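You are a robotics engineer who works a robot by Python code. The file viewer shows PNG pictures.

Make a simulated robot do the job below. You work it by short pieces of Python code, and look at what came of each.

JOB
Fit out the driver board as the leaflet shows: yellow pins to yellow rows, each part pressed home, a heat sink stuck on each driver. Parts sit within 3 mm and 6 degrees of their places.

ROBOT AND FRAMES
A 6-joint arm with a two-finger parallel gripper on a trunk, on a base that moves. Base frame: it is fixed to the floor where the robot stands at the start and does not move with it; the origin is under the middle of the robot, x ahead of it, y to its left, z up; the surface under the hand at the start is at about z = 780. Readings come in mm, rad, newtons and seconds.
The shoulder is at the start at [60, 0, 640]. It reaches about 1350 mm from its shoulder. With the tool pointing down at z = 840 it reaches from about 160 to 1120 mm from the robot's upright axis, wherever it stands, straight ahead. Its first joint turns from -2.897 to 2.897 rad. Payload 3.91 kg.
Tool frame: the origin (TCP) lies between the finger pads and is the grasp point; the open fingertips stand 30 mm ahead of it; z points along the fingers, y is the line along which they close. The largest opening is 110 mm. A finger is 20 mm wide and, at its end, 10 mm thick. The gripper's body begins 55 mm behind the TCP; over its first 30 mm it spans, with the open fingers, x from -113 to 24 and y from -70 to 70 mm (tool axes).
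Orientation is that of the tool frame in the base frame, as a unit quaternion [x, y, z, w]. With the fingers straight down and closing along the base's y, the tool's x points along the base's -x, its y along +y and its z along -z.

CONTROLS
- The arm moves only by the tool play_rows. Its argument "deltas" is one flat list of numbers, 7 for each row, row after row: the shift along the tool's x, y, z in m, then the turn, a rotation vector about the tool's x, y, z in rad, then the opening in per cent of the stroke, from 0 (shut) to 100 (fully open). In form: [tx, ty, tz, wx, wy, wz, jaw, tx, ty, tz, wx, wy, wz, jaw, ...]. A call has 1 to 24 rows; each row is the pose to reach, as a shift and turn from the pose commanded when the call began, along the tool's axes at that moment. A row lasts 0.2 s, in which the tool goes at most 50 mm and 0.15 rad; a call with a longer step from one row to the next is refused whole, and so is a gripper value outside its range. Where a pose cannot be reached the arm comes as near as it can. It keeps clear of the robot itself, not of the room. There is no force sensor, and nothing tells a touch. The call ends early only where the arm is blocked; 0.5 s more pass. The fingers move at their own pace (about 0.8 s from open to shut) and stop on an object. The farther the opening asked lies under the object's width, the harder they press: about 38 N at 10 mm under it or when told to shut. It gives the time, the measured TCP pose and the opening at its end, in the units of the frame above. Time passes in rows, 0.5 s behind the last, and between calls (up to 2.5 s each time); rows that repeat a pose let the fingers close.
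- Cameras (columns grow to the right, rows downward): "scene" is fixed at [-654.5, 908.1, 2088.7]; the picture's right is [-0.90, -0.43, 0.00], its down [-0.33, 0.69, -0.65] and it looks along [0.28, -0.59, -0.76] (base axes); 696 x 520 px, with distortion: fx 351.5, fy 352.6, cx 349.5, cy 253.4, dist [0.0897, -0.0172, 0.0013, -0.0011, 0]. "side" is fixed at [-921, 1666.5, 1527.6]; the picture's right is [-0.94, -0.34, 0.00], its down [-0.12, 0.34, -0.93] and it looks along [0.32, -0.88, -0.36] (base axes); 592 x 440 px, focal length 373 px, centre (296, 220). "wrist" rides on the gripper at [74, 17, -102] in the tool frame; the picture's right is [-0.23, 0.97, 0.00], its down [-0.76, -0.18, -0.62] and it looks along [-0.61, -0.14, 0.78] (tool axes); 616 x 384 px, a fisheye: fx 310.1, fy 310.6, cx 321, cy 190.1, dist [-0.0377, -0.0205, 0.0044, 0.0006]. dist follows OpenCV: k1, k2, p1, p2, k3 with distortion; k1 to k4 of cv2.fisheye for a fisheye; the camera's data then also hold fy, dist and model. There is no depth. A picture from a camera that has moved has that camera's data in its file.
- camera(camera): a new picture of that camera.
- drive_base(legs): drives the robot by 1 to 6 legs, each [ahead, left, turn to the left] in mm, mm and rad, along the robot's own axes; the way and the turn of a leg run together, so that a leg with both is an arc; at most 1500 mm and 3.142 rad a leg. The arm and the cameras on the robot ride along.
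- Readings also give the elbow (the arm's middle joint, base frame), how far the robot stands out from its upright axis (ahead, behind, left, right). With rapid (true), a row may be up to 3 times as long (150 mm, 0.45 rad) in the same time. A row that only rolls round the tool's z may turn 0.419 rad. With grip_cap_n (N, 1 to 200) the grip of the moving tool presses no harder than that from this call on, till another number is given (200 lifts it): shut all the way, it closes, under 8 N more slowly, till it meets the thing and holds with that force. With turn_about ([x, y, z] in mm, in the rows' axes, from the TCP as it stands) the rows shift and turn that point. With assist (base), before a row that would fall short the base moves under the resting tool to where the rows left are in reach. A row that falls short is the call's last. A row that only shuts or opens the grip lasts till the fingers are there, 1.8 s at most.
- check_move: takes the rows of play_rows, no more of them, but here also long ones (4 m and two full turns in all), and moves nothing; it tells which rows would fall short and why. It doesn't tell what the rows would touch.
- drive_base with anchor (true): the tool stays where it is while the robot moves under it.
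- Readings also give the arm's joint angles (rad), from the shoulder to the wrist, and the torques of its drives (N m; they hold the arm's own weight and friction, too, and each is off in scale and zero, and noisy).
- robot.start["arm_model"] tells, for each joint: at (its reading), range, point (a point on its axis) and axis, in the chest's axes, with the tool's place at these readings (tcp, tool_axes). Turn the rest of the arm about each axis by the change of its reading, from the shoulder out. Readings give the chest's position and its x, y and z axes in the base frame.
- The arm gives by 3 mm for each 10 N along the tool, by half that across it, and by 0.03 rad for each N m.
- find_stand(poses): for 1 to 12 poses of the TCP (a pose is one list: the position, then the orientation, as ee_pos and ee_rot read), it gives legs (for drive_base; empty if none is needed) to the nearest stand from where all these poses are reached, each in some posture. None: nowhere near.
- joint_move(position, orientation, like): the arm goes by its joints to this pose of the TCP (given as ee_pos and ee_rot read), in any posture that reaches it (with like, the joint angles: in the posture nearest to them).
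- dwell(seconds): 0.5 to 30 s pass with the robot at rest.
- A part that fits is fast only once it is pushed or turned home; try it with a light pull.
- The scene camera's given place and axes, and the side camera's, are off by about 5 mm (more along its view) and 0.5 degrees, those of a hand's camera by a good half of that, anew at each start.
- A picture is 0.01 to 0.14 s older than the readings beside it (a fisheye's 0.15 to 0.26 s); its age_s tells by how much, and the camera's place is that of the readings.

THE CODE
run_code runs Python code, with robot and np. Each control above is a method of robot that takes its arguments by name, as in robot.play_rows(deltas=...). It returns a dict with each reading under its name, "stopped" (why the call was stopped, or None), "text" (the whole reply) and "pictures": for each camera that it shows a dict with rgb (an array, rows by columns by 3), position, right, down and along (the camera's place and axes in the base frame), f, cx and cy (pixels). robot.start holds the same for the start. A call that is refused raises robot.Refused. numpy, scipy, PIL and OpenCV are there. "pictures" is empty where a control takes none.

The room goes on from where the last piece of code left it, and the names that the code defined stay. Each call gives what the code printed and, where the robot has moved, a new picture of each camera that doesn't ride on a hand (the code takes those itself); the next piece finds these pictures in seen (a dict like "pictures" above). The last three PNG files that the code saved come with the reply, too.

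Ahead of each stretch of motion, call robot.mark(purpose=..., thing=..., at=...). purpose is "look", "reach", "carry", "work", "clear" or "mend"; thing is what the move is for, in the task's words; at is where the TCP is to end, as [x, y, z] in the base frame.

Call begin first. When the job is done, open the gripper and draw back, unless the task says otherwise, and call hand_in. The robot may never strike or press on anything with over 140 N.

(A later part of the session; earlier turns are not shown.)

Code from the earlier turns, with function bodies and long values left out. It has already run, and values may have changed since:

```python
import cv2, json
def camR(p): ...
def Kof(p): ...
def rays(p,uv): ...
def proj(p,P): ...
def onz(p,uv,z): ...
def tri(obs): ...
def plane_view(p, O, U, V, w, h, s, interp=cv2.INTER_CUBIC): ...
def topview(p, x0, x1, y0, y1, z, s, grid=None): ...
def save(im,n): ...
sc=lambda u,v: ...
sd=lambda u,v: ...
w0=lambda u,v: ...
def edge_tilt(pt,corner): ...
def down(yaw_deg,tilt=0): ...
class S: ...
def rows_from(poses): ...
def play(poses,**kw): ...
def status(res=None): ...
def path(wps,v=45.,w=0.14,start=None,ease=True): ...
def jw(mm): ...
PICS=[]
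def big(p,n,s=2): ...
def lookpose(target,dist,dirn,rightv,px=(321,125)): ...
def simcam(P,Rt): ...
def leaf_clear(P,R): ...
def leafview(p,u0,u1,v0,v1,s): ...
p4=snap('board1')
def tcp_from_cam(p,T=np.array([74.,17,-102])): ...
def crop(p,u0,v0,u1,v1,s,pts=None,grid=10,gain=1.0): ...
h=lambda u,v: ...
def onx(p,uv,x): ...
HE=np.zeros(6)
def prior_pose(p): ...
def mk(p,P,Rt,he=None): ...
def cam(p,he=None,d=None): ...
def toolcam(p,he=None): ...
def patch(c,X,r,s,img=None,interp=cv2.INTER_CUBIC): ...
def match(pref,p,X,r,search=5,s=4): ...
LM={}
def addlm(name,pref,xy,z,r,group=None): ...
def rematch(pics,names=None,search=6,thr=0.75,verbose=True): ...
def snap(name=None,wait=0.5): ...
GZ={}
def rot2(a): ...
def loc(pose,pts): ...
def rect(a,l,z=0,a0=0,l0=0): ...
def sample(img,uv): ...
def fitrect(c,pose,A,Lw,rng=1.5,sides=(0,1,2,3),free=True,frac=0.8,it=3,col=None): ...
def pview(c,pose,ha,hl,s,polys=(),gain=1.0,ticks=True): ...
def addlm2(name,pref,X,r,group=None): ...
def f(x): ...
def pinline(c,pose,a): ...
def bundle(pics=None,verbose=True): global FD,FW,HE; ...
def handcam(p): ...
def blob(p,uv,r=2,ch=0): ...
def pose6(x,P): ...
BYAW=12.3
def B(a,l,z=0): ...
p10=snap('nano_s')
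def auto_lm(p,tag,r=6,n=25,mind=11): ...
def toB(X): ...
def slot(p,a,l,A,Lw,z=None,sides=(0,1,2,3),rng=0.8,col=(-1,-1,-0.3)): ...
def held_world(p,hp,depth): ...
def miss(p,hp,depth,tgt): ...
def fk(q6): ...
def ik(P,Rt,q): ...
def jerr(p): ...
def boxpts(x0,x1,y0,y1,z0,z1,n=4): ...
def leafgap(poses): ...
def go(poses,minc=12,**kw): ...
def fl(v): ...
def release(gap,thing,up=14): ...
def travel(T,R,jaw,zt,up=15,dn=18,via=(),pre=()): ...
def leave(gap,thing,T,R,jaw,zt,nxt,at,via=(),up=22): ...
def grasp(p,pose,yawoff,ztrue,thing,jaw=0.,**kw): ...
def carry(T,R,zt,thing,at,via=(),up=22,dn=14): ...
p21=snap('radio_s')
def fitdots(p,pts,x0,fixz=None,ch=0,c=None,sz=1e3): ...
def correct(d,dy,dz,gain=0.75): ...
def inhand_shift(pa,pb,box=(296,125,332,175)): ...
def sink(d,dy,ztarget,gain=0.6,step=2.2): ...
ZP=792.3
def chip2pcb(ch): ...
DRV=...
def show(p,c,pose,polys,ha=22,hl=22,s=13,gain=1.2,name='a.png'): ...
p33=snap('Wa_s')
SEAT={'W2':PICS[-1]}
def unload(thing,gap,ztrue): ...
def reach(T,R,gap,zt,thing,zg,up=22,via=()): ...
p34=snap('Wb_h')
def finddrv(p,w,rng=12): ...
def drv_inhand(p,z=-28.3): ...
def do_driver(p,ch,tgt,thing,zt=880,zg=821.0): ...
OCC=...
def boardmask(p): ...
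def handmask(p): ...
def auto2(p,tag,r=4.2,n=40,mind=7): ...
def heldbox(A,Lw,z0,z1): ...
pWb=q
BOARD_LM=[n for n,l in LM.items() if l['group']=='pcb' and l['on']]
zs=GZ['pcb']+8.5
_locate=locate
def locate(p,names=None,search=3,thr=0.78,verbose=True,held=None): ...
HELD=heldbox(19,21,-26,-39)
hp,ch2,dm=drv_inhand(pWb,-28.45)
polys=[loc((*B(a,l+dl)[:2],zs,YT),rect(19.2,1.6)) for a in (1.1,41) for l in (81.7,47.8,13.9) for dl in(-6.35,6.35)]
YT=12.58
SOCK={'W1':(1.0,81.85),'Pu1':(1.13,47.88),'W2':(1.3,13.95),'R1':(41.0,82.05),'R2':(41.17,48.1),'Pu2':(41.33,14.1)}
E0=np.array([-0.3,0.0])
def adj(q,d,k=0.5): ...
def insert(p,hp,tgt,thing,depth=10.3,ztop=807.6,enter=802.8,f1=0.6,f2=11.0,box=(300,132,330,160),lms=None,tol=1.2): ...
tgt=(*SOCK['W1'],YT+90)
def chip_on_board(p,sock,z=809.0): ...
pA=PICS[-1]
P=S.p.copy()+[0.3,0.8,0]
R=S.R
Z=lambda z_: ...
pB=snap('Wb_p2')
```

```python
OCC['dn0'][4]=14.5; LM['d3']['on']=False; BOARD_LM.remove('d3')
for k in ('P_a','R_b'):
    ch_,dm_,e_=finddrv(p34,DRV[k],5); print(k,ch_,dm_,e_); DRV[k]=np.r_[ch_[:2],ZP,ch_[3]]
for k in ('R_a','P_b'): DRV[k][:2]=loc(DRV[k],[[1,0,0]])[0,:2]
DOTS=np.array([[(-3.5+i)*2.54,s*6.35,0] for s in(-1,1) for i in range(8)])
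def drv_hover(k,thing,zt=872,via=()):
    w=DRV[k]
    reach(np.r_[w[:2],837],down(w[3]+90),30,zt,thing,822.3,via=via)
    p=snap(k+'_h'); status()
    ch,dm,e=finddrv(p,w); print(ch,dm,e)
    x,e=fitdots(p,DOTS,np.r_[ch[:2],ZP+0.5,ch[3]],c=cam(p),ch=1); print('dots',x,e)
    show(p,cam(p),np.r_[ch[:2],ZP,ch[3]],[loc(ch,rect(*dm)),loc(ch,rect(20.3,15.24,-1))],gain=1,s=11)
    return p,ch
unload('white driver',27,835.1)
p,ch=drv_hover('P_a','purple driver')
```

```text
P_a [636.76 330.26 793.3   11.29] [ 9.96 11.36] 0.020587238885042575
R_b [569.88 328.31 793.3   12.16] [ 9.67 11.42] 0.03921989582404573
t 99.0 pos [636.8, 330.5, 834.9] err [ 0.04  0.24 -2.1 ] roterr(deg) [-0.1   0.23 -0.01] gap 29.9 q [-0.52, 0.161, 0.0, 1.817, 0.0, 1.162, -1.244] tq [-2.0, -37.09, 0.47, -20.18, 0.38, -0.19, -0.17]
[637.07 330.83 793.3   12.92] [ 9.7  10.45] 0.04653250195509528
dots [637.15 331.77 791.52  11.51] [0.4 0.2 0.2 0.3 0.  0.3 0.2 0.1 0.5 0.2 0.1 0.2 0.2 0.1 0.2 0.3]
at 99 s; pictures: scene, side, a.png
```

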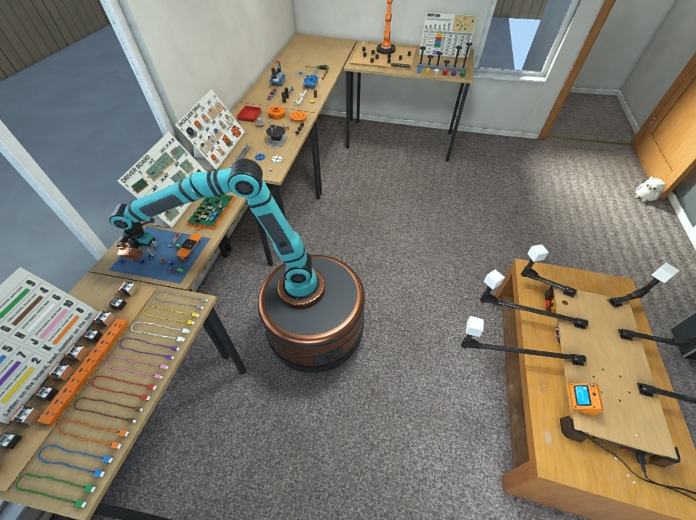

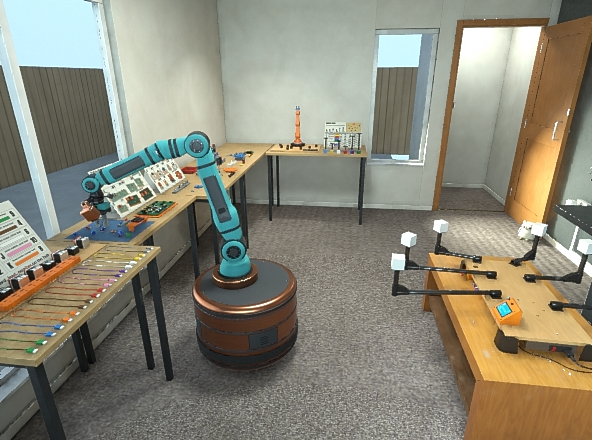

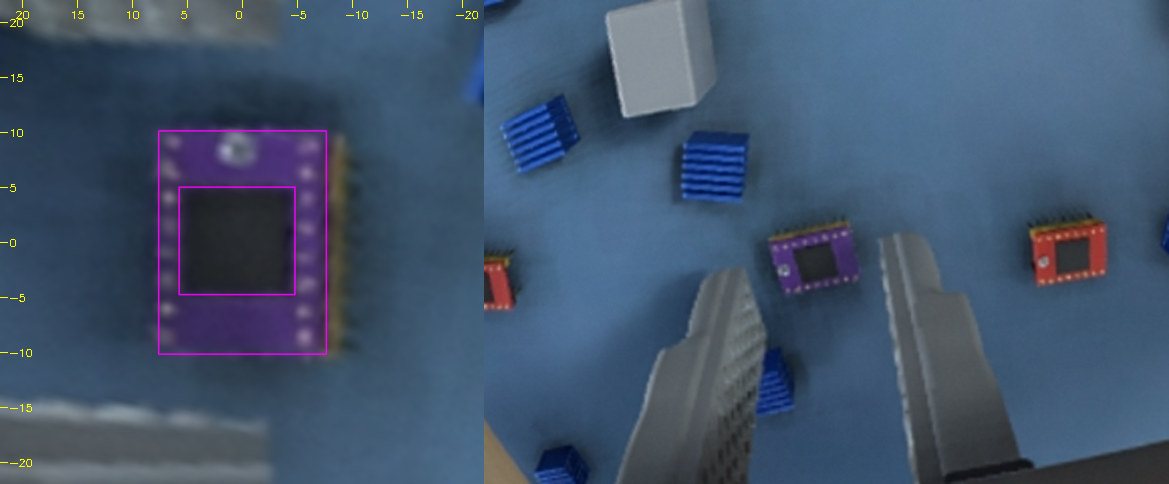

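```python
DOTH=np.array([[-6.35,(-3.5+i)*2.54,0] for i in range(7)]+[[6.35,(-3.5+i)*2.54,0] for i in range(6)])
def do_driver(p,ch,tgt,thing,zt=880,zg=822.0,via=()):
    grasp(p,loc(ch,[[0,0.3,0]])[0].tolist()+[ch[3]],90,zg,thing)
    assert 17<S.last['finger_gap']<21.5
    zh=-27.8-0.5*(S.last['ee_pos'][2]-zg)
    T=B(tgt[0],tgt[1],845.2)+[0.3,0,0]
    carry(T,down(YT+90),zt,thing,np.r_[T[:2],835.8],via=via)
    q=snap(thing+'_s'); status(); locate(q)
    hp,ch2,dm=drv_inhand(q,zh); print('hp',np.round(hp,2))
    x,e=fitdots(q,DOTH,np.r_[hp[:2],zh+0.5,hp[3]],ch=1); print('dots',x,e)
    x,e=fitdots(q,DOTH,np.r_[hp[:2],zh+0.5,hp[3]],ch=1,sz=0.05); print('dots at fixed height',x,e)
    miss(q,hp,10.3,tgt)
    show(q,handcam(q),np.array([0,0,zh,0]),[loc(ch2,rect(*dm)),loc(hp,rect(15.24,20.3))],gain=1.5,s=11)
    return q,hp,x
ch[3]=11.7
tgt=(*SOCK['Pu1'],YT+90)
q,hp,x=do_driver(p,ch,tgt,'purple driver')
```

```text
t 100.3 pos [636.5, 329.9, 820.7] err [-1.22 -0.07 -0.6 ] roterr(deg) [-0.19  0.31 -0.09] gap 19.0 q [-0.52, 0.169, 0.0, 1.833, -0.002, 1.141, -1.253] tq [-1.78, -37.01, 0.45, -19.68, 0.47, -0.29, -0.16]
t 104.2 pos [590.0, -2.8, 846.3] err [-1.2   0.18  1.1 ] roterr(deg) [0.23 0.11 0.08] gap 19.0 q [0.007, -0.061, 0.0, 2.053, 0.002, 1.148, -1.799] tq [-1.79, -22.87, 0.66, -19.87, 0.39, -0.12, -0.13]
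locate purple driver_s 37 rms 0.26 [('c24', [-0.6, -1.9])] d [0.28 0.1  0.09] true-cmd [-1.03  0.32  0.83] [0.17 0.08 0.09]
chip in hand [ -0.86   0.23 -26.15   2.11] [11.2   9.57] 0.103
hp [ -0.13   0.23 -27.15   1.27]
dots [ -3.39   1.03 -21.24   1.19] [3.  1.  0.6 0.1 0.2 0.2 0.5 3.1 0.2 0.4 0.7 0.8 3.8]
dots at fixed height [ -0.47   0.23 -26.64   0.62] [3.7 0.4 0.2 0.2 0.4 0.4 0.6 0.7 1.  0.9 0.3 0.2 4.4]
miss (board a,l) [ 0.9  -0.46] yaw -1.35 pin z 808.58 tilt [0.17 0.08]
at 104 s; pictures: scene, side, a.png
```

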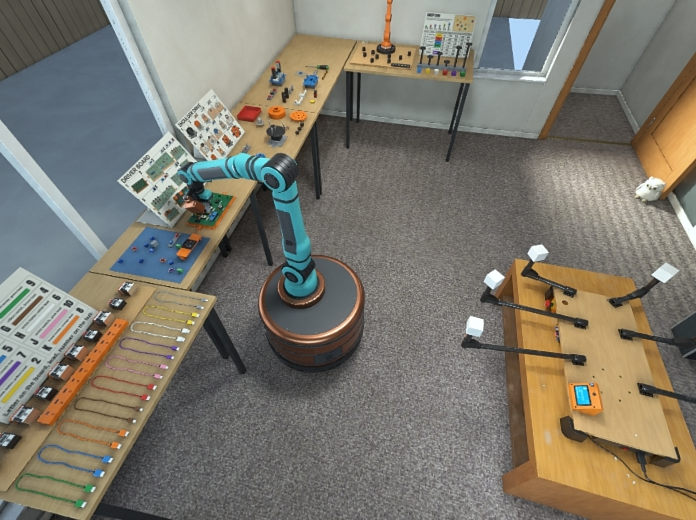

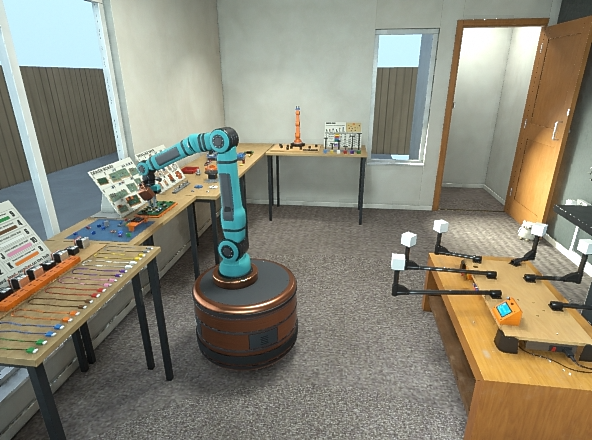

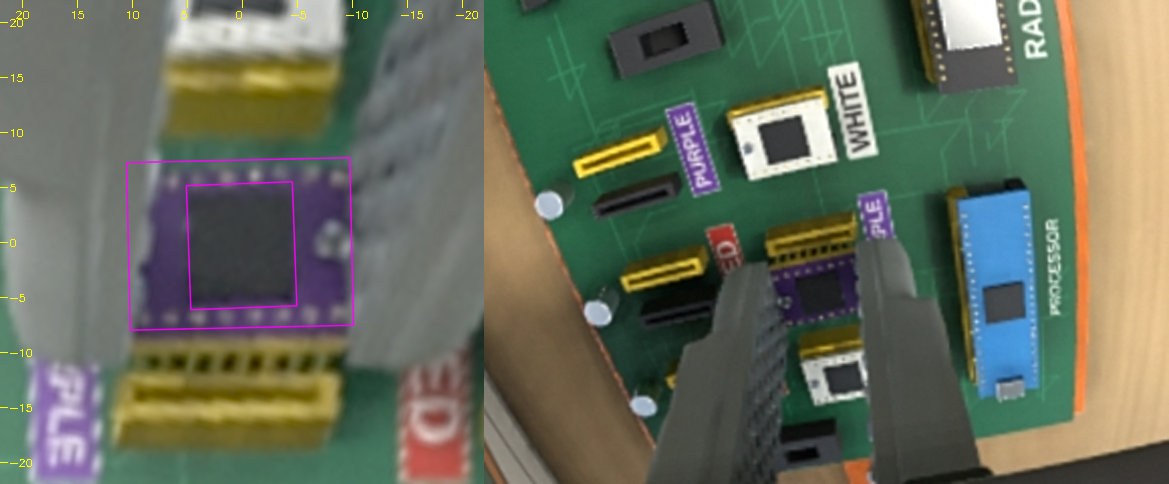

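```python
LM['c24']['on']=False; BOARD_LM.remove('c24')
hp=(-0.55,0.05,-27.15,0.3)
ok=insert(q,hp,tgt,'purple driver',box=(296,128,332,162))
pA=PICS[-1]; print(chip_on_board(pA,SOCK['Pu1']))
save(np.hstack([crop(q_,260,90,370,190,6,gain=1.4) for q_ in PICS[-2:]]),'a.png')
```

```text
miss (board a,l) [ 0.73 -0.04] yaw -0.39 pin z 808.58 tilt [0.17 0.08]
locate purple driver_i 34 rms 0.13 [('a27', [-0.1, -0.5])] d [-0.32 -0.24 -0.06] true-cmd [-0.44 -0.15  5.09] [-0.03  0.19 -0.2 ]
miss (board a,l) [-0.12  0.51] yaw 0.13 pin z 802.99 tilt [-0.03  0.19]
slip px [-0.05 -0.36  0.89] TCP z 840.44
NOT ENTERED
[ 0.61  2.32 -0.33  9.88 11.    0.05]
at 106 s; pictures: scene, side, a.png
```

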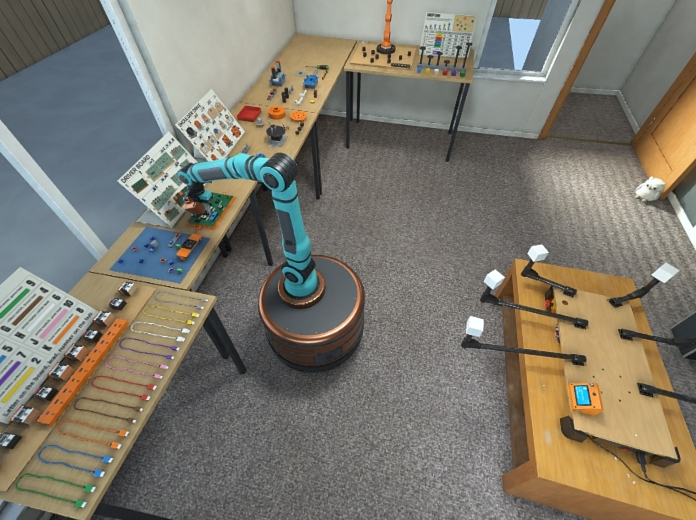

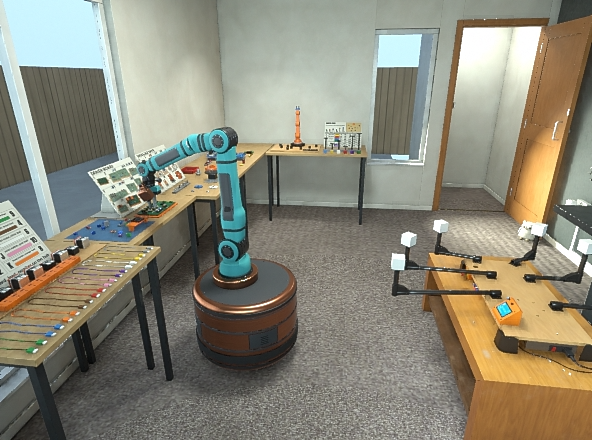

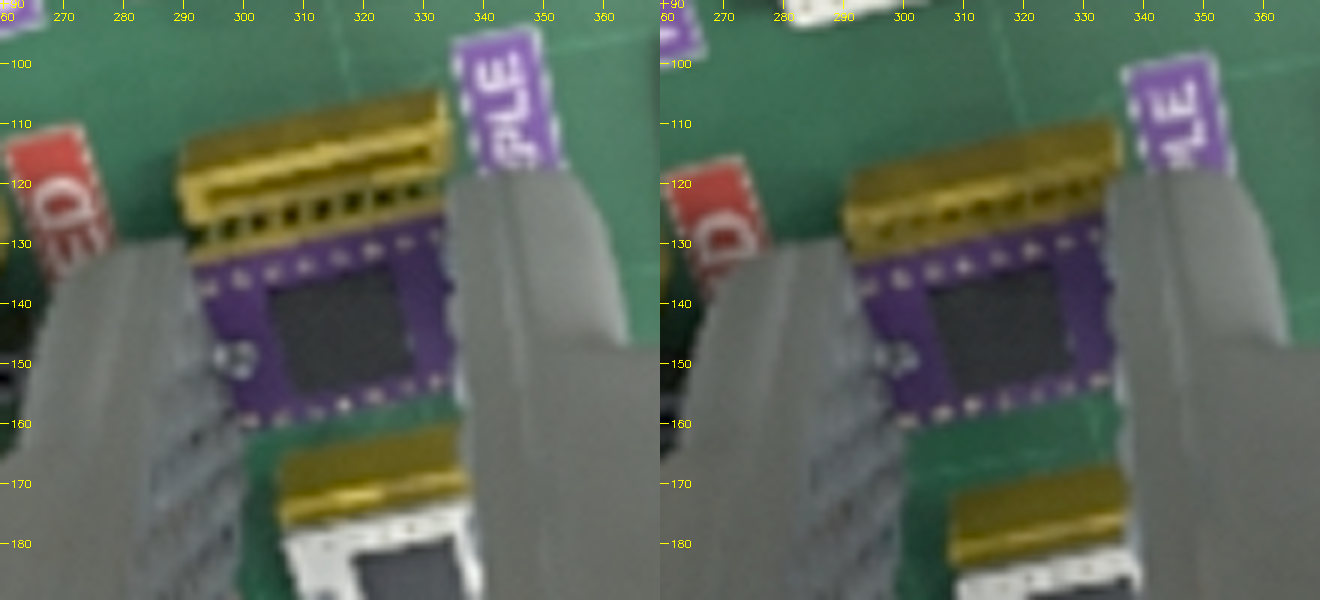

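```python
Ii=[p_ for p_ in PICS if (p_.get('name') or '').endswith('driver_i')]
ims=[]
for p_,k in zip(Ii,('W2','W1','Pu1')):
    locate(p_,verbose=False)
    print(k,chip_on_board(p_,SOCK[k]),cam(p_)['P'][2],cam(p_)['P'][2]-p_['cmd'][0][2])
    pose=(*B(SOCK[k][0],SOCK[k][1]-4)[:2],zs,YT)
    ims.append(pview(cam(p_),pose,15,10,22,[loc(pose,rect(19.2,1.6,0,0,-2.35))],gain=1.7))
save(np.hstack(ims),'a.png')
```

```text
W2 [-0.17  2.85 -0.27 10.22 10.53  0.03] 840.4980948513681 3.498094851368137
W1 [ 1.21 -1.7  -1.39 10.15  5.63  0.06] 839.6431833702688 2.9931833702687527
Pu1 [ 0.59  2.3  -0.59  9.9  11.01  0.04] 840.4386866970514 5.088686697051344
at 106 s; pictures: a.png
```

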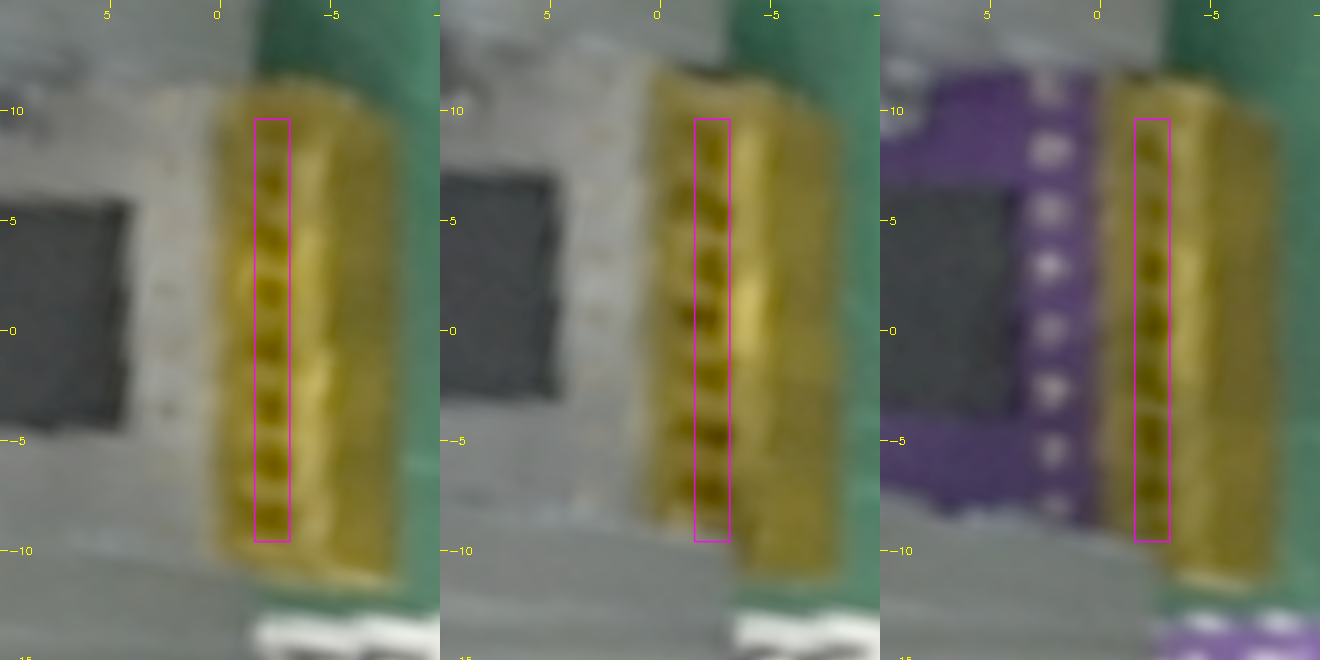

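```python
robot.mark(purpose='work',thing='purple driver',at=fl(np.r_[S.p[:2],835.6]))
sink([0,0],0,824.8,gain=0.,step=3.2)
pA=snap('Pa_p'); status(); locate(pA); print(cam(pA)['P'],inhand_shift(Ii[-1],pA,(296,128,332,162)),chip_on_board(pA,SOCK['Pu1']))
def seatview(L_):
    ims=[]
    for p_,k in L_:
        pose=(*B(SOCK[k][0],SOCK[k][1]-4)[:2],zs,YT)
        ims.append(pview(cam(p_),pose,13,10,18,[loc(pose,rect(19.2,1.6,0,0,-2.35))],gain=1.7))
    save(np.hstack(ims),'a.png')
seatview([(SEAT['W2'],'W2'),(pB,'W1'),(pA,'Pu1')])
```

```text
t 107.6 pos [591.3, -2.5, 836.2] err [-0.33  0.23 11.4 ] roterr(deg) [ 0.07  0.09 -0.17] gap 19.0 q [0.005, -0.049, 0.0, 2.063, 0.0, 1.129, -1.791] tq [-3.24, -6.55, 0.59, -6.52, 0.93, -1.14, -0.14]
locate Pa_p 30 rms 0.50 [('a19', [-2.5, 0.3]), ('c15', [-0.1, -0.5]), ('c25', [-0.6, -2.6])] d [-0.31 -0.73 -0.26] true-cmd [-0.23 -0.29 11.16] [ 0.06  0.13 -0.17]
[591.4   -3.03 835.96] [0.06 0.2  0.9 ] [ 0.16  0.26  0.87  9.75 11.3   0.05]
at 108 s; pictures: scene, side, a.png
```

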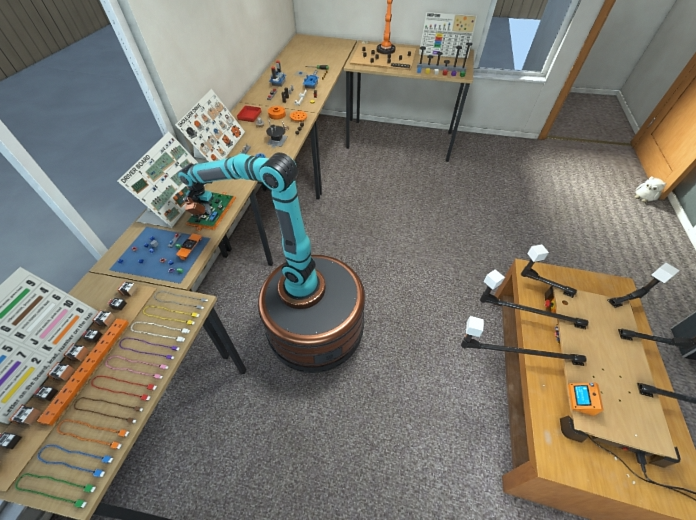

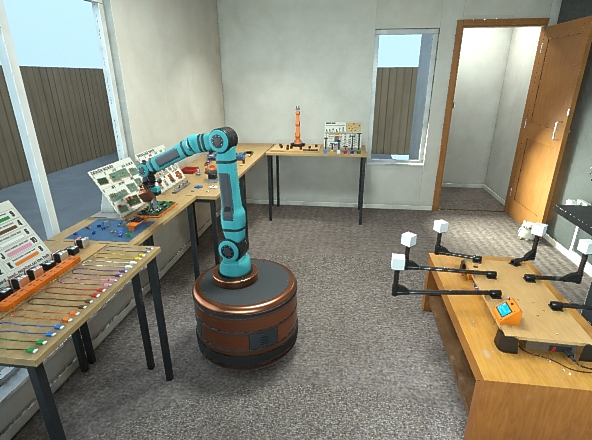

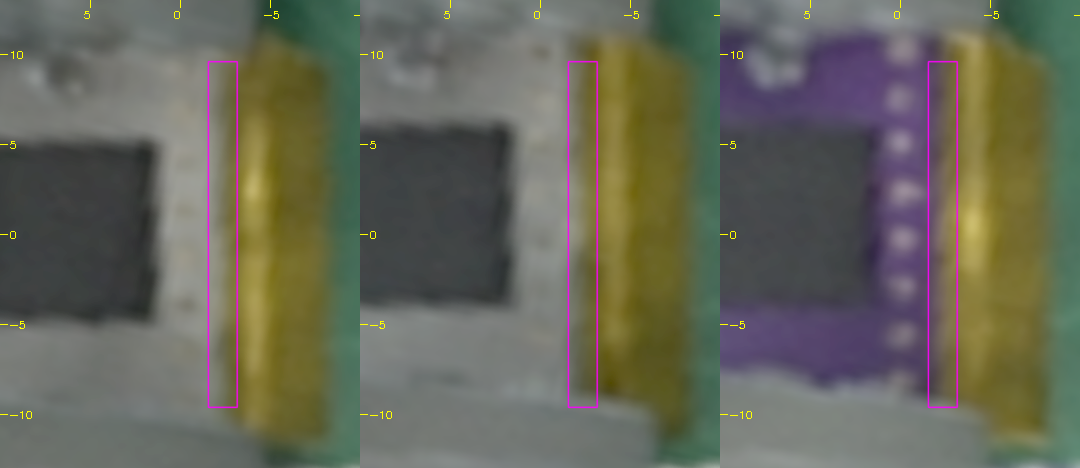

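```python
OCC['dn1'][4]=14.5
for n in ('a19','c25'): LM[n]['on']=False; BOARD_LM.remove(n)
SEAT['W1']=pB; SEAT['Pu1']=pA
unload('purple driver',27,836)
p,ch=drv_hover('P_b','purple driver',zt=892)
```

```text
t 112.6 pos [494.0, 356.0, 836.0] err [-0.5 -0.  -1. ] roterr(deg) [-0.2   0.3  -0.31] gap 29.6 q [-0.686, -0.003, 0.0, 2.012, 0.0, 1.134, -1.134] tq [-1.76, -26.14, 0.94, -20.08, 0.3, -0.19, -0.22]
[494.03 355.76 793.3   15.01] [ 9.82 10.73] 0.029336488059021074
dots [494.07 355.64 793.8   13.82] [0.3 0.5 0.2 0.1 0.2 0.2 0.3 0.1 0.1 0.2 0.4 0.5 0.1 0.4 0.1 0.1]
at 113 s; pictures: scene, side, a.png
```

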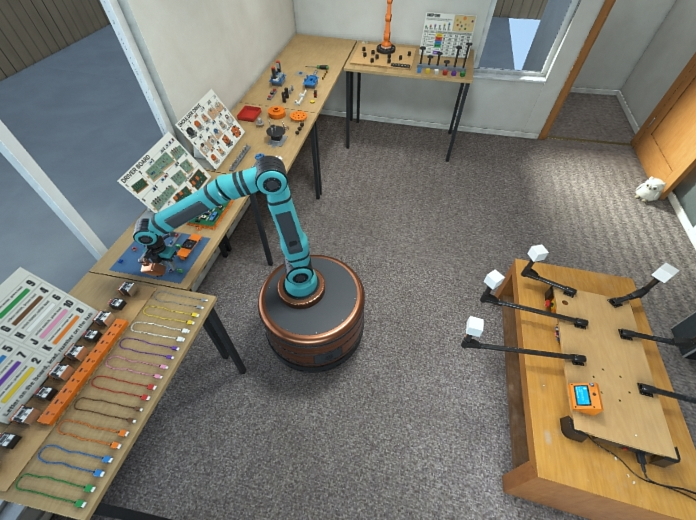

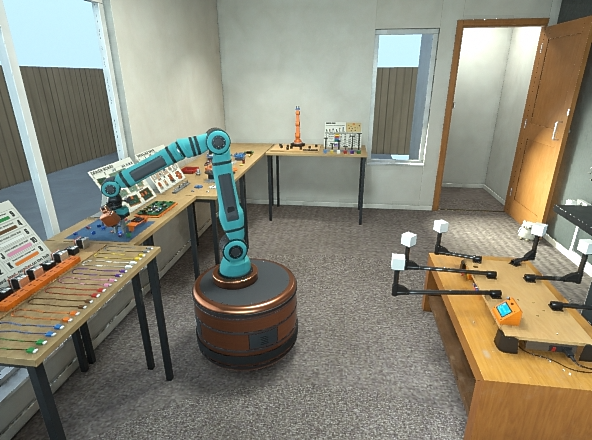

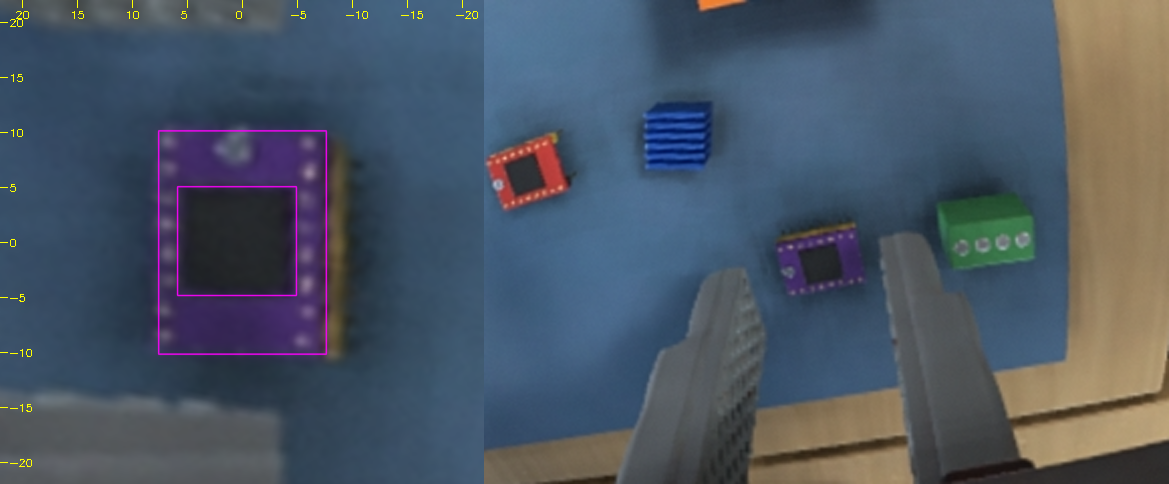

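```python
pPb=p; chPb=ch.copy(); chPb[3]=14.0
def capcen(p_,l_):
    c=cam(p_); pose=(*B(62,l_)[:2],806,YT); im=pview(c,pose,10,10,10,ticks=False).astype(float)
    m=(im.min(2)>0.72*np.percentile(im.min(2),97)).astype(np.uint8); m=cv2.morphologyEx(m,cv2.MORPH_OPEN,np.ones((15,15),np.uint8))
    n,lab,st,ce=cv2.connectedComponentsWithStats(m); k=1+np.argmin([np.hypot(*(c_-100)) for c_ in ce[1:]])
    X=loc(pose,[[10-ce[k][1]/10,10-ce[k][0]/10,0]])[0]; return proj(c,X)[0],2*np.sqrt(st[k,4]/np.pi)/10
for l_ in (14.1,48.1):
    ob=[]
    for p_ in (p4,p10,pWb,q,p33,p21):
        try: uv,dia=capcen(p_,l_); ob.append((cam(p_),uv))
        except Exception as ex: pass
    X,e=tri(ob); print(toB(X),dia,e)
save(np.hstack([pview(cam(p_),(*B(55,30)[:2],806,YT),18,30,10,gain=1.2) for p_ in (q,p4)]),'a.png')
```

```text
[ 63.43  14.29 803.99] 7.543280138919303 [array([-0.1, -0.2]), array([0. , 0.1]), array([0., 0.]), array([0.1, 0.1]), array([-0.,  0.]), array([-0.2,  0. ])]
[ 63.19  48.23 804.04] 7.6380518419139545 [array([-0. , -0.3]), array([-0.2, -0. ]), array([-0. ,  0.1]), array([0.1, 0.2]), array([0., 0.]), array([-0.2, -0.1])]
at 113 s; pictures: a.png
```

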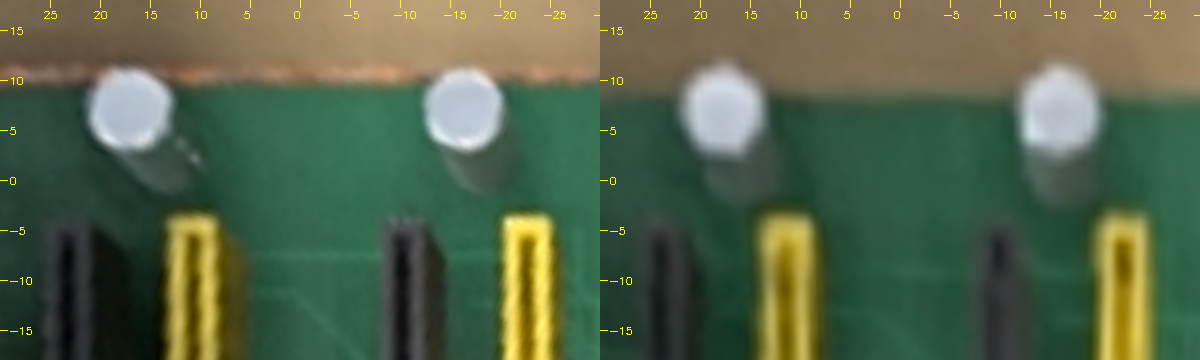

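```python
for i,l_ in enumerate((82.1,48.2,14.3)): OCC['cap%d'%i]=[63.3,l_,9,9,10]
DOTH=np.array([[-6.35,(-3.5+i)*2.54,0] for i in range(1,7)]+[[6.35,(-3.5+i)*2.54,0] for i in range(1,5)])
def do_driver(p,ch,tgt,thing,zt=880,zg=822.0,via=(),up=22):
    grasp(p,loc(ch,[[0,0.3,0]])[0].tolist()+[ch[3]],90,zg,thing)
    assert 17<S.last['finger_gap']<21.5
    zh=-28.3-0.5*(S.last['ee_pos'][2]-821.0)
    T=B(tgt[0],tgt[1],845.2)+[0.3,0,0]
    carry(T,down(YT+90),zt,thing,np.r_[T[:2],836],via=via,up=up)
    q=snap(thing+'_s'); status(); locate(q)
    hp,ch2,dm=drv_inhand(q,zh)
    x,e=fitdots(q,DOTH,np.r_[hp[0]-0.3,0,zh+0.5,0],ch=1,sz=0.05); print('dots',x,e)
    hp=(x[0],x[1],zh,x[3]*0.7); print('hp',np.round(hp,2))
    miss(q,hp,10.3,tgt)
    show(q,handcam(q),np.array([0,0,zh,0]),[loc(hp,rect(15.24,20.3))],gain=1.5,s=11)
    return q,hp
tgt=(*SOCK['Pu2'],YT+90)
q,hp=do_driver(pPb,chPb,tgt,'purple driver',zt=897,up=45)
```

```text
t 113.8 pos [493.6, 356.0, 820.1] err [-0.47 -0.47 -1.2 ] roterr(deg) [-0.07 -0.09 -0.19] gap 19.2 q [-0.688, 0.005, 0.0, 2.033, -0.002, 1.1, -1.122] tq [-1.91, -26.97, 0.77, -19.32, 0.29, -0.28, -0.21]
t 117.8 pos [639.3, -28.4, 845.6] err [ 1.62 -0.98  0.4 ] roterr(deg) [ 0.16  0.02 -0.24] gap 19.2 q [0.051, 0.019, 0.0, 1.969, 0.003, 1.148, -1.84] tq [-1.98, -28.08, 0.55, -19.89, 0.37, -0.08, -0.16]
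locate purple driver_s 49 rms 0.31 [('c8', [0.3, 1.0]), ('c17', [0.2, -0.6]), ('c22', [-0.7, -0.1]), ('c26', [-0.6, -2.3]), ('d1', [0.2, -0.7])] d [ 0.54 -0.73 -0.39] true-cmd [ 1.42 -0.85 -0.33] [ 0.2  -0.08 -0.15]
chip in hand [ -0.46   0.08 -26.85   1.52] [11.04  9.8 ] 0.105
dots [ -0.24   0.02 -27.34   0.04] [0.6 0.5 0.2 0.1 0.2 0.1 3.7 4.7 0.7 0. ]
hp [ -0.24   0.02 -27.85   0.03]
miss (board a,l) [-1.56  1.31] yaw 0.12 pin z 806.72 tilt [ 0.2  -0.08]
at 118 s; pictures: scene, side, a.png
```

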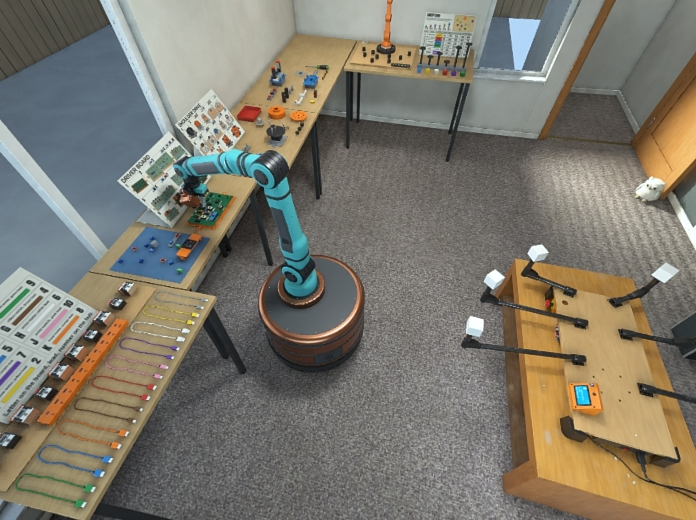

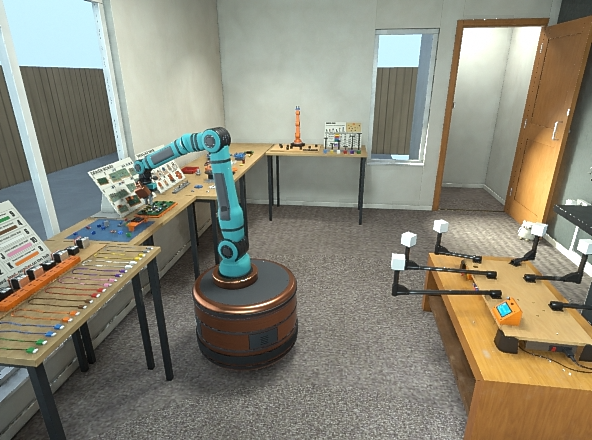

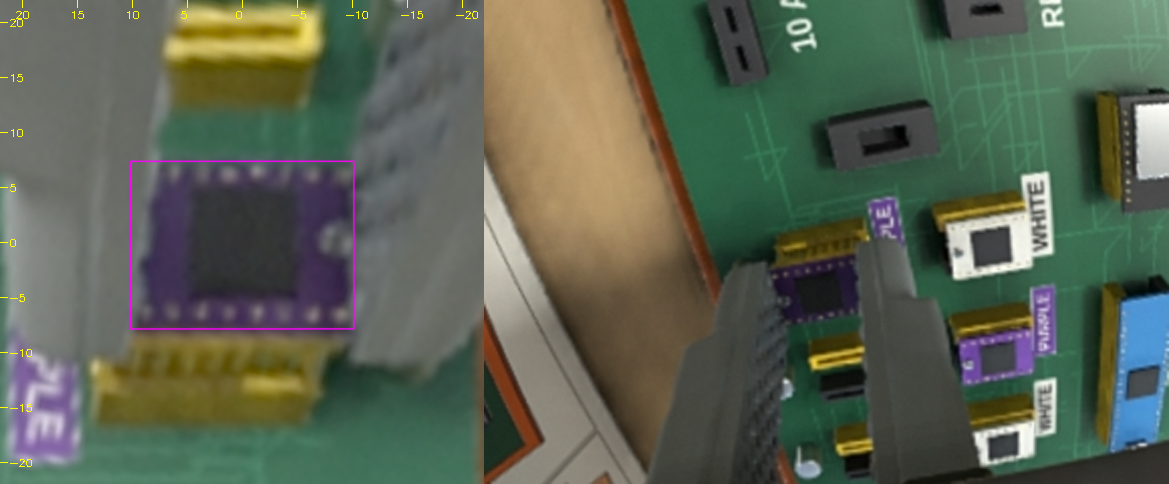

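```python
for n in ('c26','c8'): LM[n]['on']=False; BOARD_LM.remove(n)
ok=insert(q,hp,tgt,'purple driver',box=(296,128,332,162))
seatview([(SEAT['Pu1'],'Pu1'),(PICS[-2],'Pu2'),(PICS[-1],'Pu2')])
```

```text
miss (board a,l) [-1.56  1.31] yaw 0.12 pin z 806.72 tilt [ 0.2  -0.08]
locate purple driver_c 47 rms 0.16 [('c18', [0.3, -0.6]), ('c22', [-0.9, -0.2])] d [ 0.05 -0.17 -0.14] true-cmd [ 0.17 -0.77 -0.01] [ 0.27 -0.07 -0.23]
miss (board a,l) [0.45 0.21] yaw 0.11 pin z 805.45 tilt [ 0.27 -0.07]
locate purple driver_i 48 rms 0.20 [('c5', [0.7, -0.0]), ('c17', [0.1, -0.5]), ('c18', [0.1, -0.6]), ('c22', [-0.8, -0.2]), ('d1', [0.2, -0.7])] d [-0.02 -0.34 -0.19] true-cmd [ 0.01 -0.56  3.9 ] [ 0.17 -0.16 -0.28]
miss (board a,l) [-0.05  0.18] yaw 0.10 pin z 801.80 tilt [ 0.17 -0.16]
slip px [ 0.04 -0.08  0.97] TCP z 839.95
locate purple driver_p 45 rms 0.20 [('c17', [-0.2, -0.7]), ('c18', [-0.0, 0.7]), ('c22', [-1.0, -0.3])] d [-0.23 -0.65 -0.47] true-cmd [-0.05 -0.43 11.31] [-0.02 -0.46 -0.33]
miss (board a,l) [-0.19  0.2 ] yaw 0.15 pin z 797.61 tilt [-0.02 -0.46]
slip px [ 0.02 -0.04  0.96] TCP z 835.76 top z 807.91
t 122.4 pos [637.6, -27.7, 836.4] err [ 0.28 -0.8  11.95] roterr(deg) [-0.11 -0.5  -0.39] gap 19.2 q [0.047, 0.023, 0.0, 1.984, -0.002, 1.126, -1.834] tq [-3.82, -12.01, 0.9, -6.73, 1.05, -0.1, -0.15]
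at 122 s; pictures: scene, side, a.png
```

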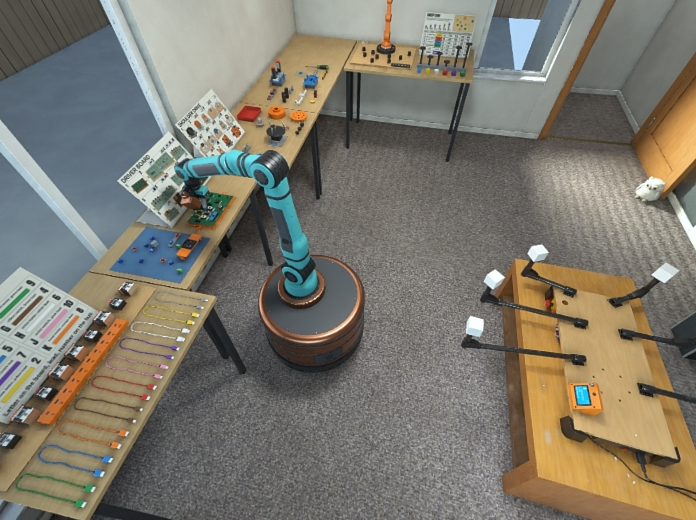

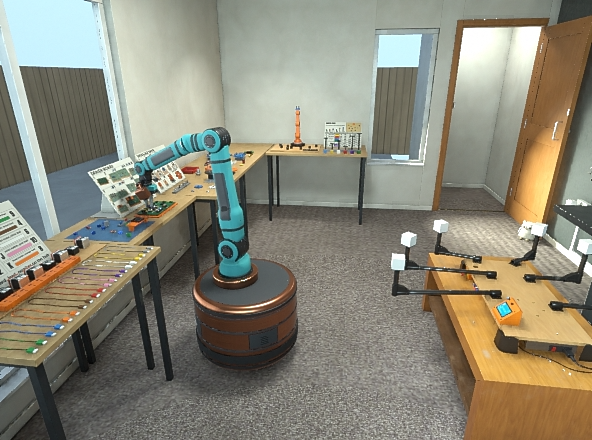

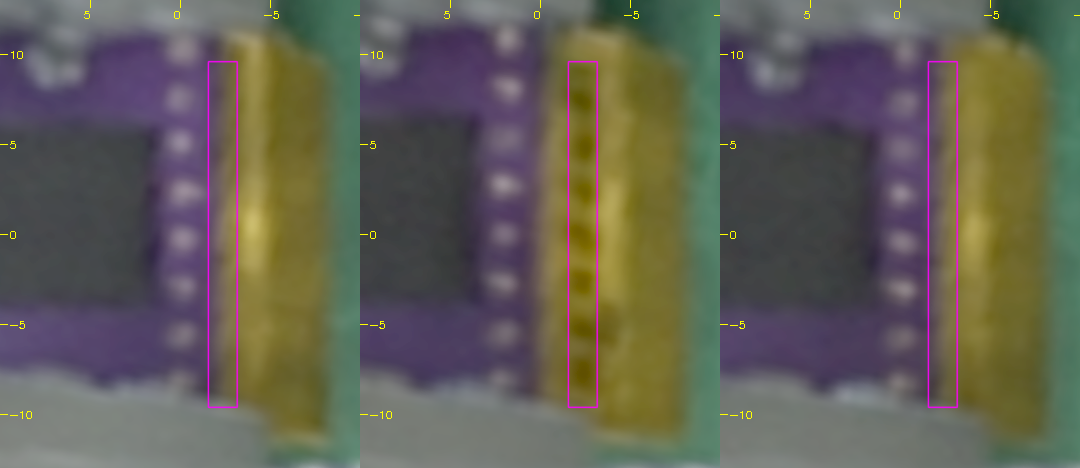

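```python
OCC['df2'][4]=14.5; SEAT['Pu2']=PICS[-1]
for n in ('c22','c18','c17'): LM[n]['on']=False; BOARD_LM.remove(n)
unload('purple driver',26,836.3)
p,ch=drv_hover('R_b','red driver',zt=880)
```

```text
t 127.6 pos [572.7, 327.7, 838.4] err [ 2.82 -0.61  1.4 ] roterr(deg) [-0.27  0.22  0.02] gap 30.0 q [-0.569, 0.072, 0.0, 1.922, 0.0, 1.15, -1.216] tq [-1.84, -31.51, 0.37, -19.99, 0.38, -0.14, -0.17]
[568.97 328.59 793.3   12.16] [ 9.75 10.6 ] 0.03540620050016248
dots [569.   328.37 794.    11.74] [0.3 0.2 0.1 0.1 0.2 0.1 0.2 0.5 3.9 0.4 0.6 0.4 0.2 0.3 0.4 0.5]
at 128 s; pictures: scene, side, a.png
```

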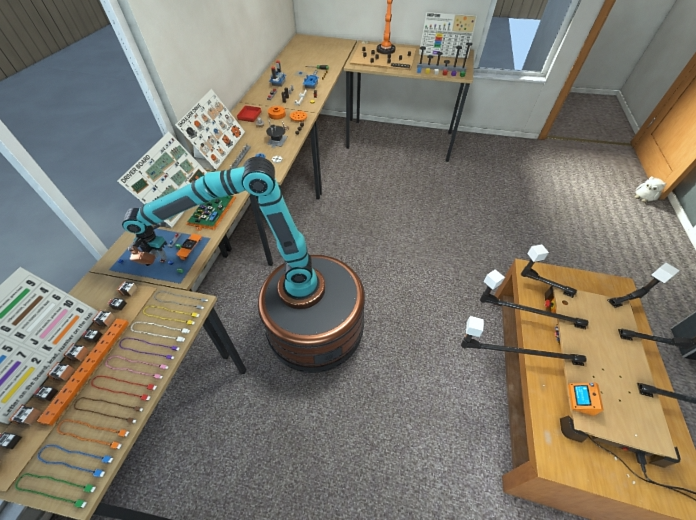

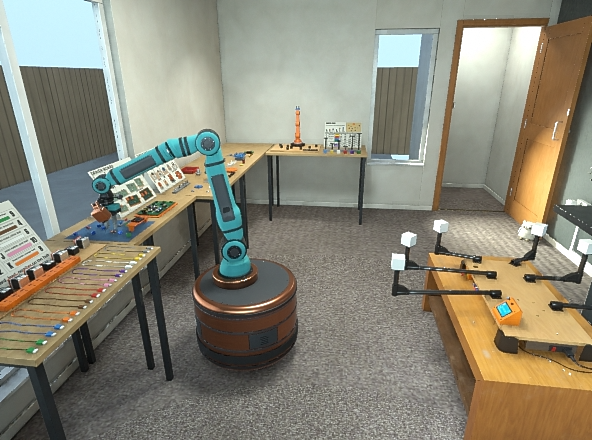

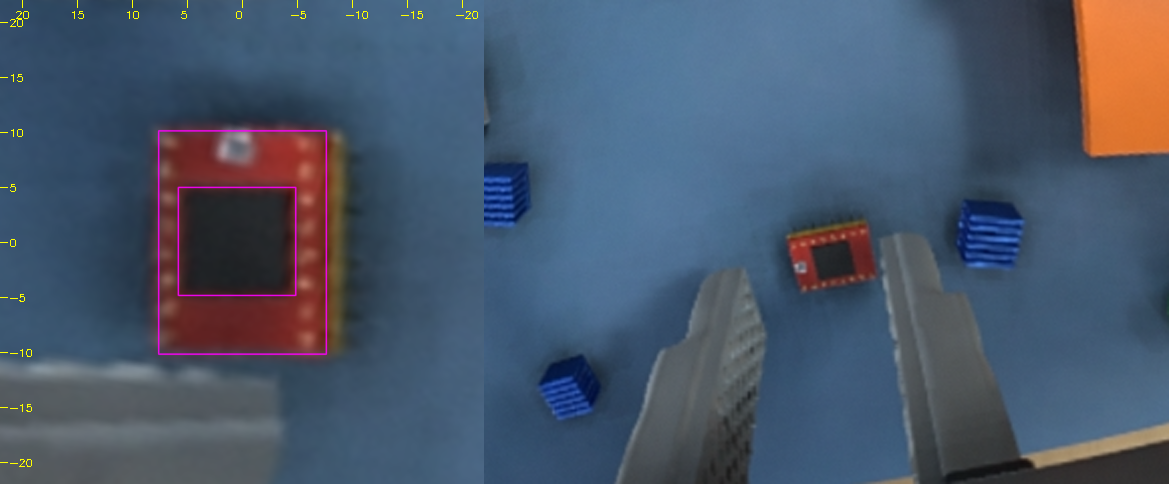

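```python
def grasp(p,pose,yawoff,ztrue,thing,jaw=0.,**kw):
    c=cam(p); d=np.array(pose[:2])-c['P'][:2]+0.5*(c['P']-S.p)[:2]
    G=np.r_[S.p[:2]+d,ztrue-0.7]; R=down(pose[3]+yawoff)
    robot.mark(purpose='reach',thing=thing,at=fl(G))
    j=S.jaw
    play(path([(np.r_[G[:2],(G[2]+S.p[2])/2],R,j),(G,R,j)],v=12,ease=False)+[(G,R,j),(G,R,jaw)],**kw); status()
ch[3]=11.9
tgt=(*SOCK['R2'],YT+90)
q,hp=do_driver(p,ch,tgt,'red driver',zt=884,up=30)
```

```text
t 128.8 pos [569.9, 327.9, 821.8] err [ 2.22 -0.81  0.5 ] roterr(deg) [-0.14 -0.18 -0.13] gap 19.1 q [-0.574, 0.077, 0.0, 1.948, -0.002, 1.114, -1.201] tq [-1.27, -31.67, 0.75, -19.71, 0.42, -0.12, -0.17]
t 133.0 pos [630.4, 4.8, 845.5] err [ 0.12 -0.97  0.3 ] roterr(deg) [ 0.    0.   -0.24] gap 19.1 q [-0.009, 0.002, 0.0, 1.986, -0.002, 1.147, -1.777] tq [-1.74, -26.87, 0.81, -20.02, 0.36, -0.09, -0.2]
locate red driver_s 19 rms 0.17 [('d1', [-0.2, -0.7])] d [-0.17 -0.81  0.13] true-cmd [-0.52 -0.97  0.26] [-0.06 -0.09 -0.37]
chip in hand [ -0.8    0.2  -27.7   -0.96] [10.89  9.64] 0.048
dots [ -0.46   0.   -28.19  -0.21] [0.7 0.6 0.1 0.2 0.1 0.2 3.9 2.8 2.2 3.7]
hp [ -0.46   0.   -28.7   -0.15]
miss (board a,l) [0.38 1.41] yaw 0.52 pin z 806.46 tilt [-0.06 -0.09]
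at 133 s; pictures: scene, side, a.png
```

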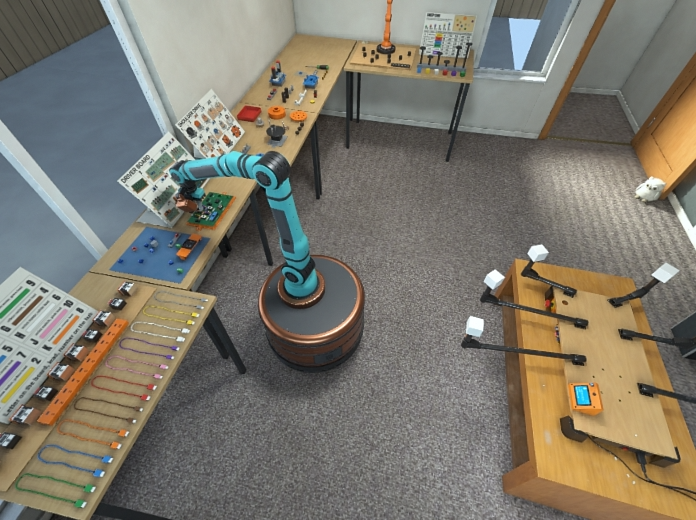

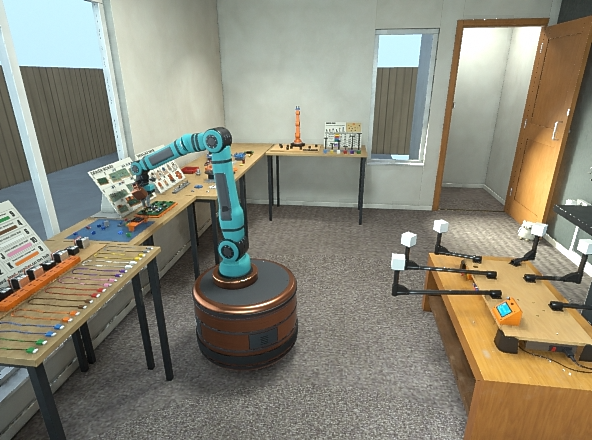

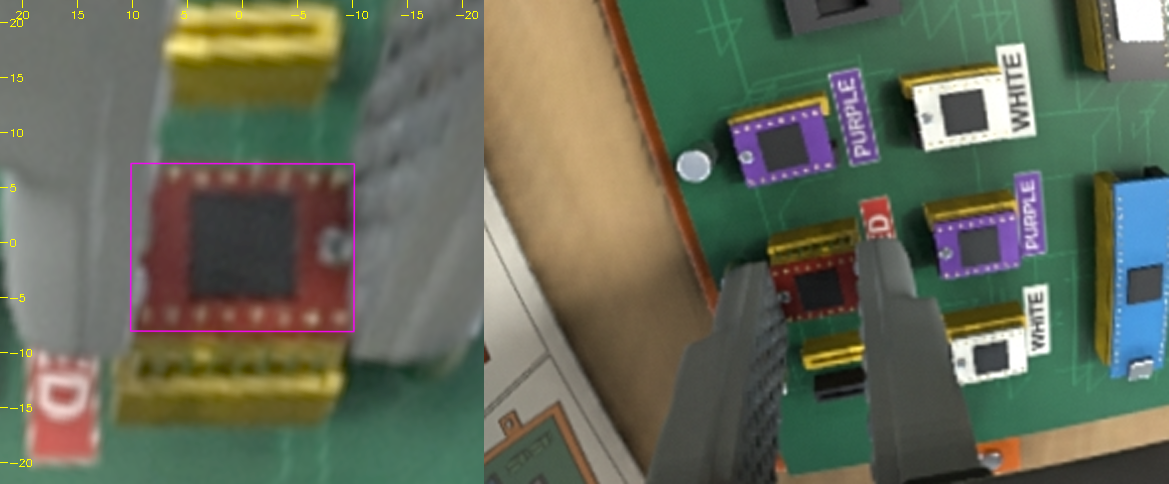

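```python
LM['d1']['on']=False; BOARD_LM.remove('d1')
ok=insert(q,hp,tgt,'red driver',box=(296,128,332,162),tol=1.6)
seatview([(SEAT['Pu1'],'Pu1'),(PICS[-2],'R2'),(PICS[-1],'R2')])
```

```text
miss (board a,l) [0.38 1.41] yaw 0.52 pin z 806.46 tilt [-0.06 -0.09]
locate red driver_i 20 rms 0.14 [] d [ 0.64 -0.72  0.16] true-cmd [-0.66 -1.26  4.03] [-0.13 -0.26 -0.2 ]
miss (board a,l) [0.26 0.69] yaw 0.04 pin z 801.93 tilt [-0.14 -0.26]
slip px [0.25 0.58 0.94] TCP z 840.93
locate red driver_p 19 rms 0.16 [] d [ 0.49 -0.9   0.93] true-cmd [-0.18 -0.89 10.73] [-0.27 -0.19 -0.21]
miss (board a,l) [-0.22  0.51] yaw 0.05 pin z 797.03 tilt [-0.27 -0.19]
slip px [0.19 1.21 0.91] TCP z 836.03 top z 807.33
t 136.0 pos [630.0, 6.1, 835.3] err [-0.26 -0.74 10.  ] roterr(deg) [-0.14 -0.18 -0.23] gap 19.1 q [-0.012, 0.012, 0.0, 1.997, -0.003, 1.129, -1.78] tq [-2.98, -9.3, 0.63, -6.67, 0.91, -0.91, -0.19]
at 136 s; pictures: scene, side, a.png
```

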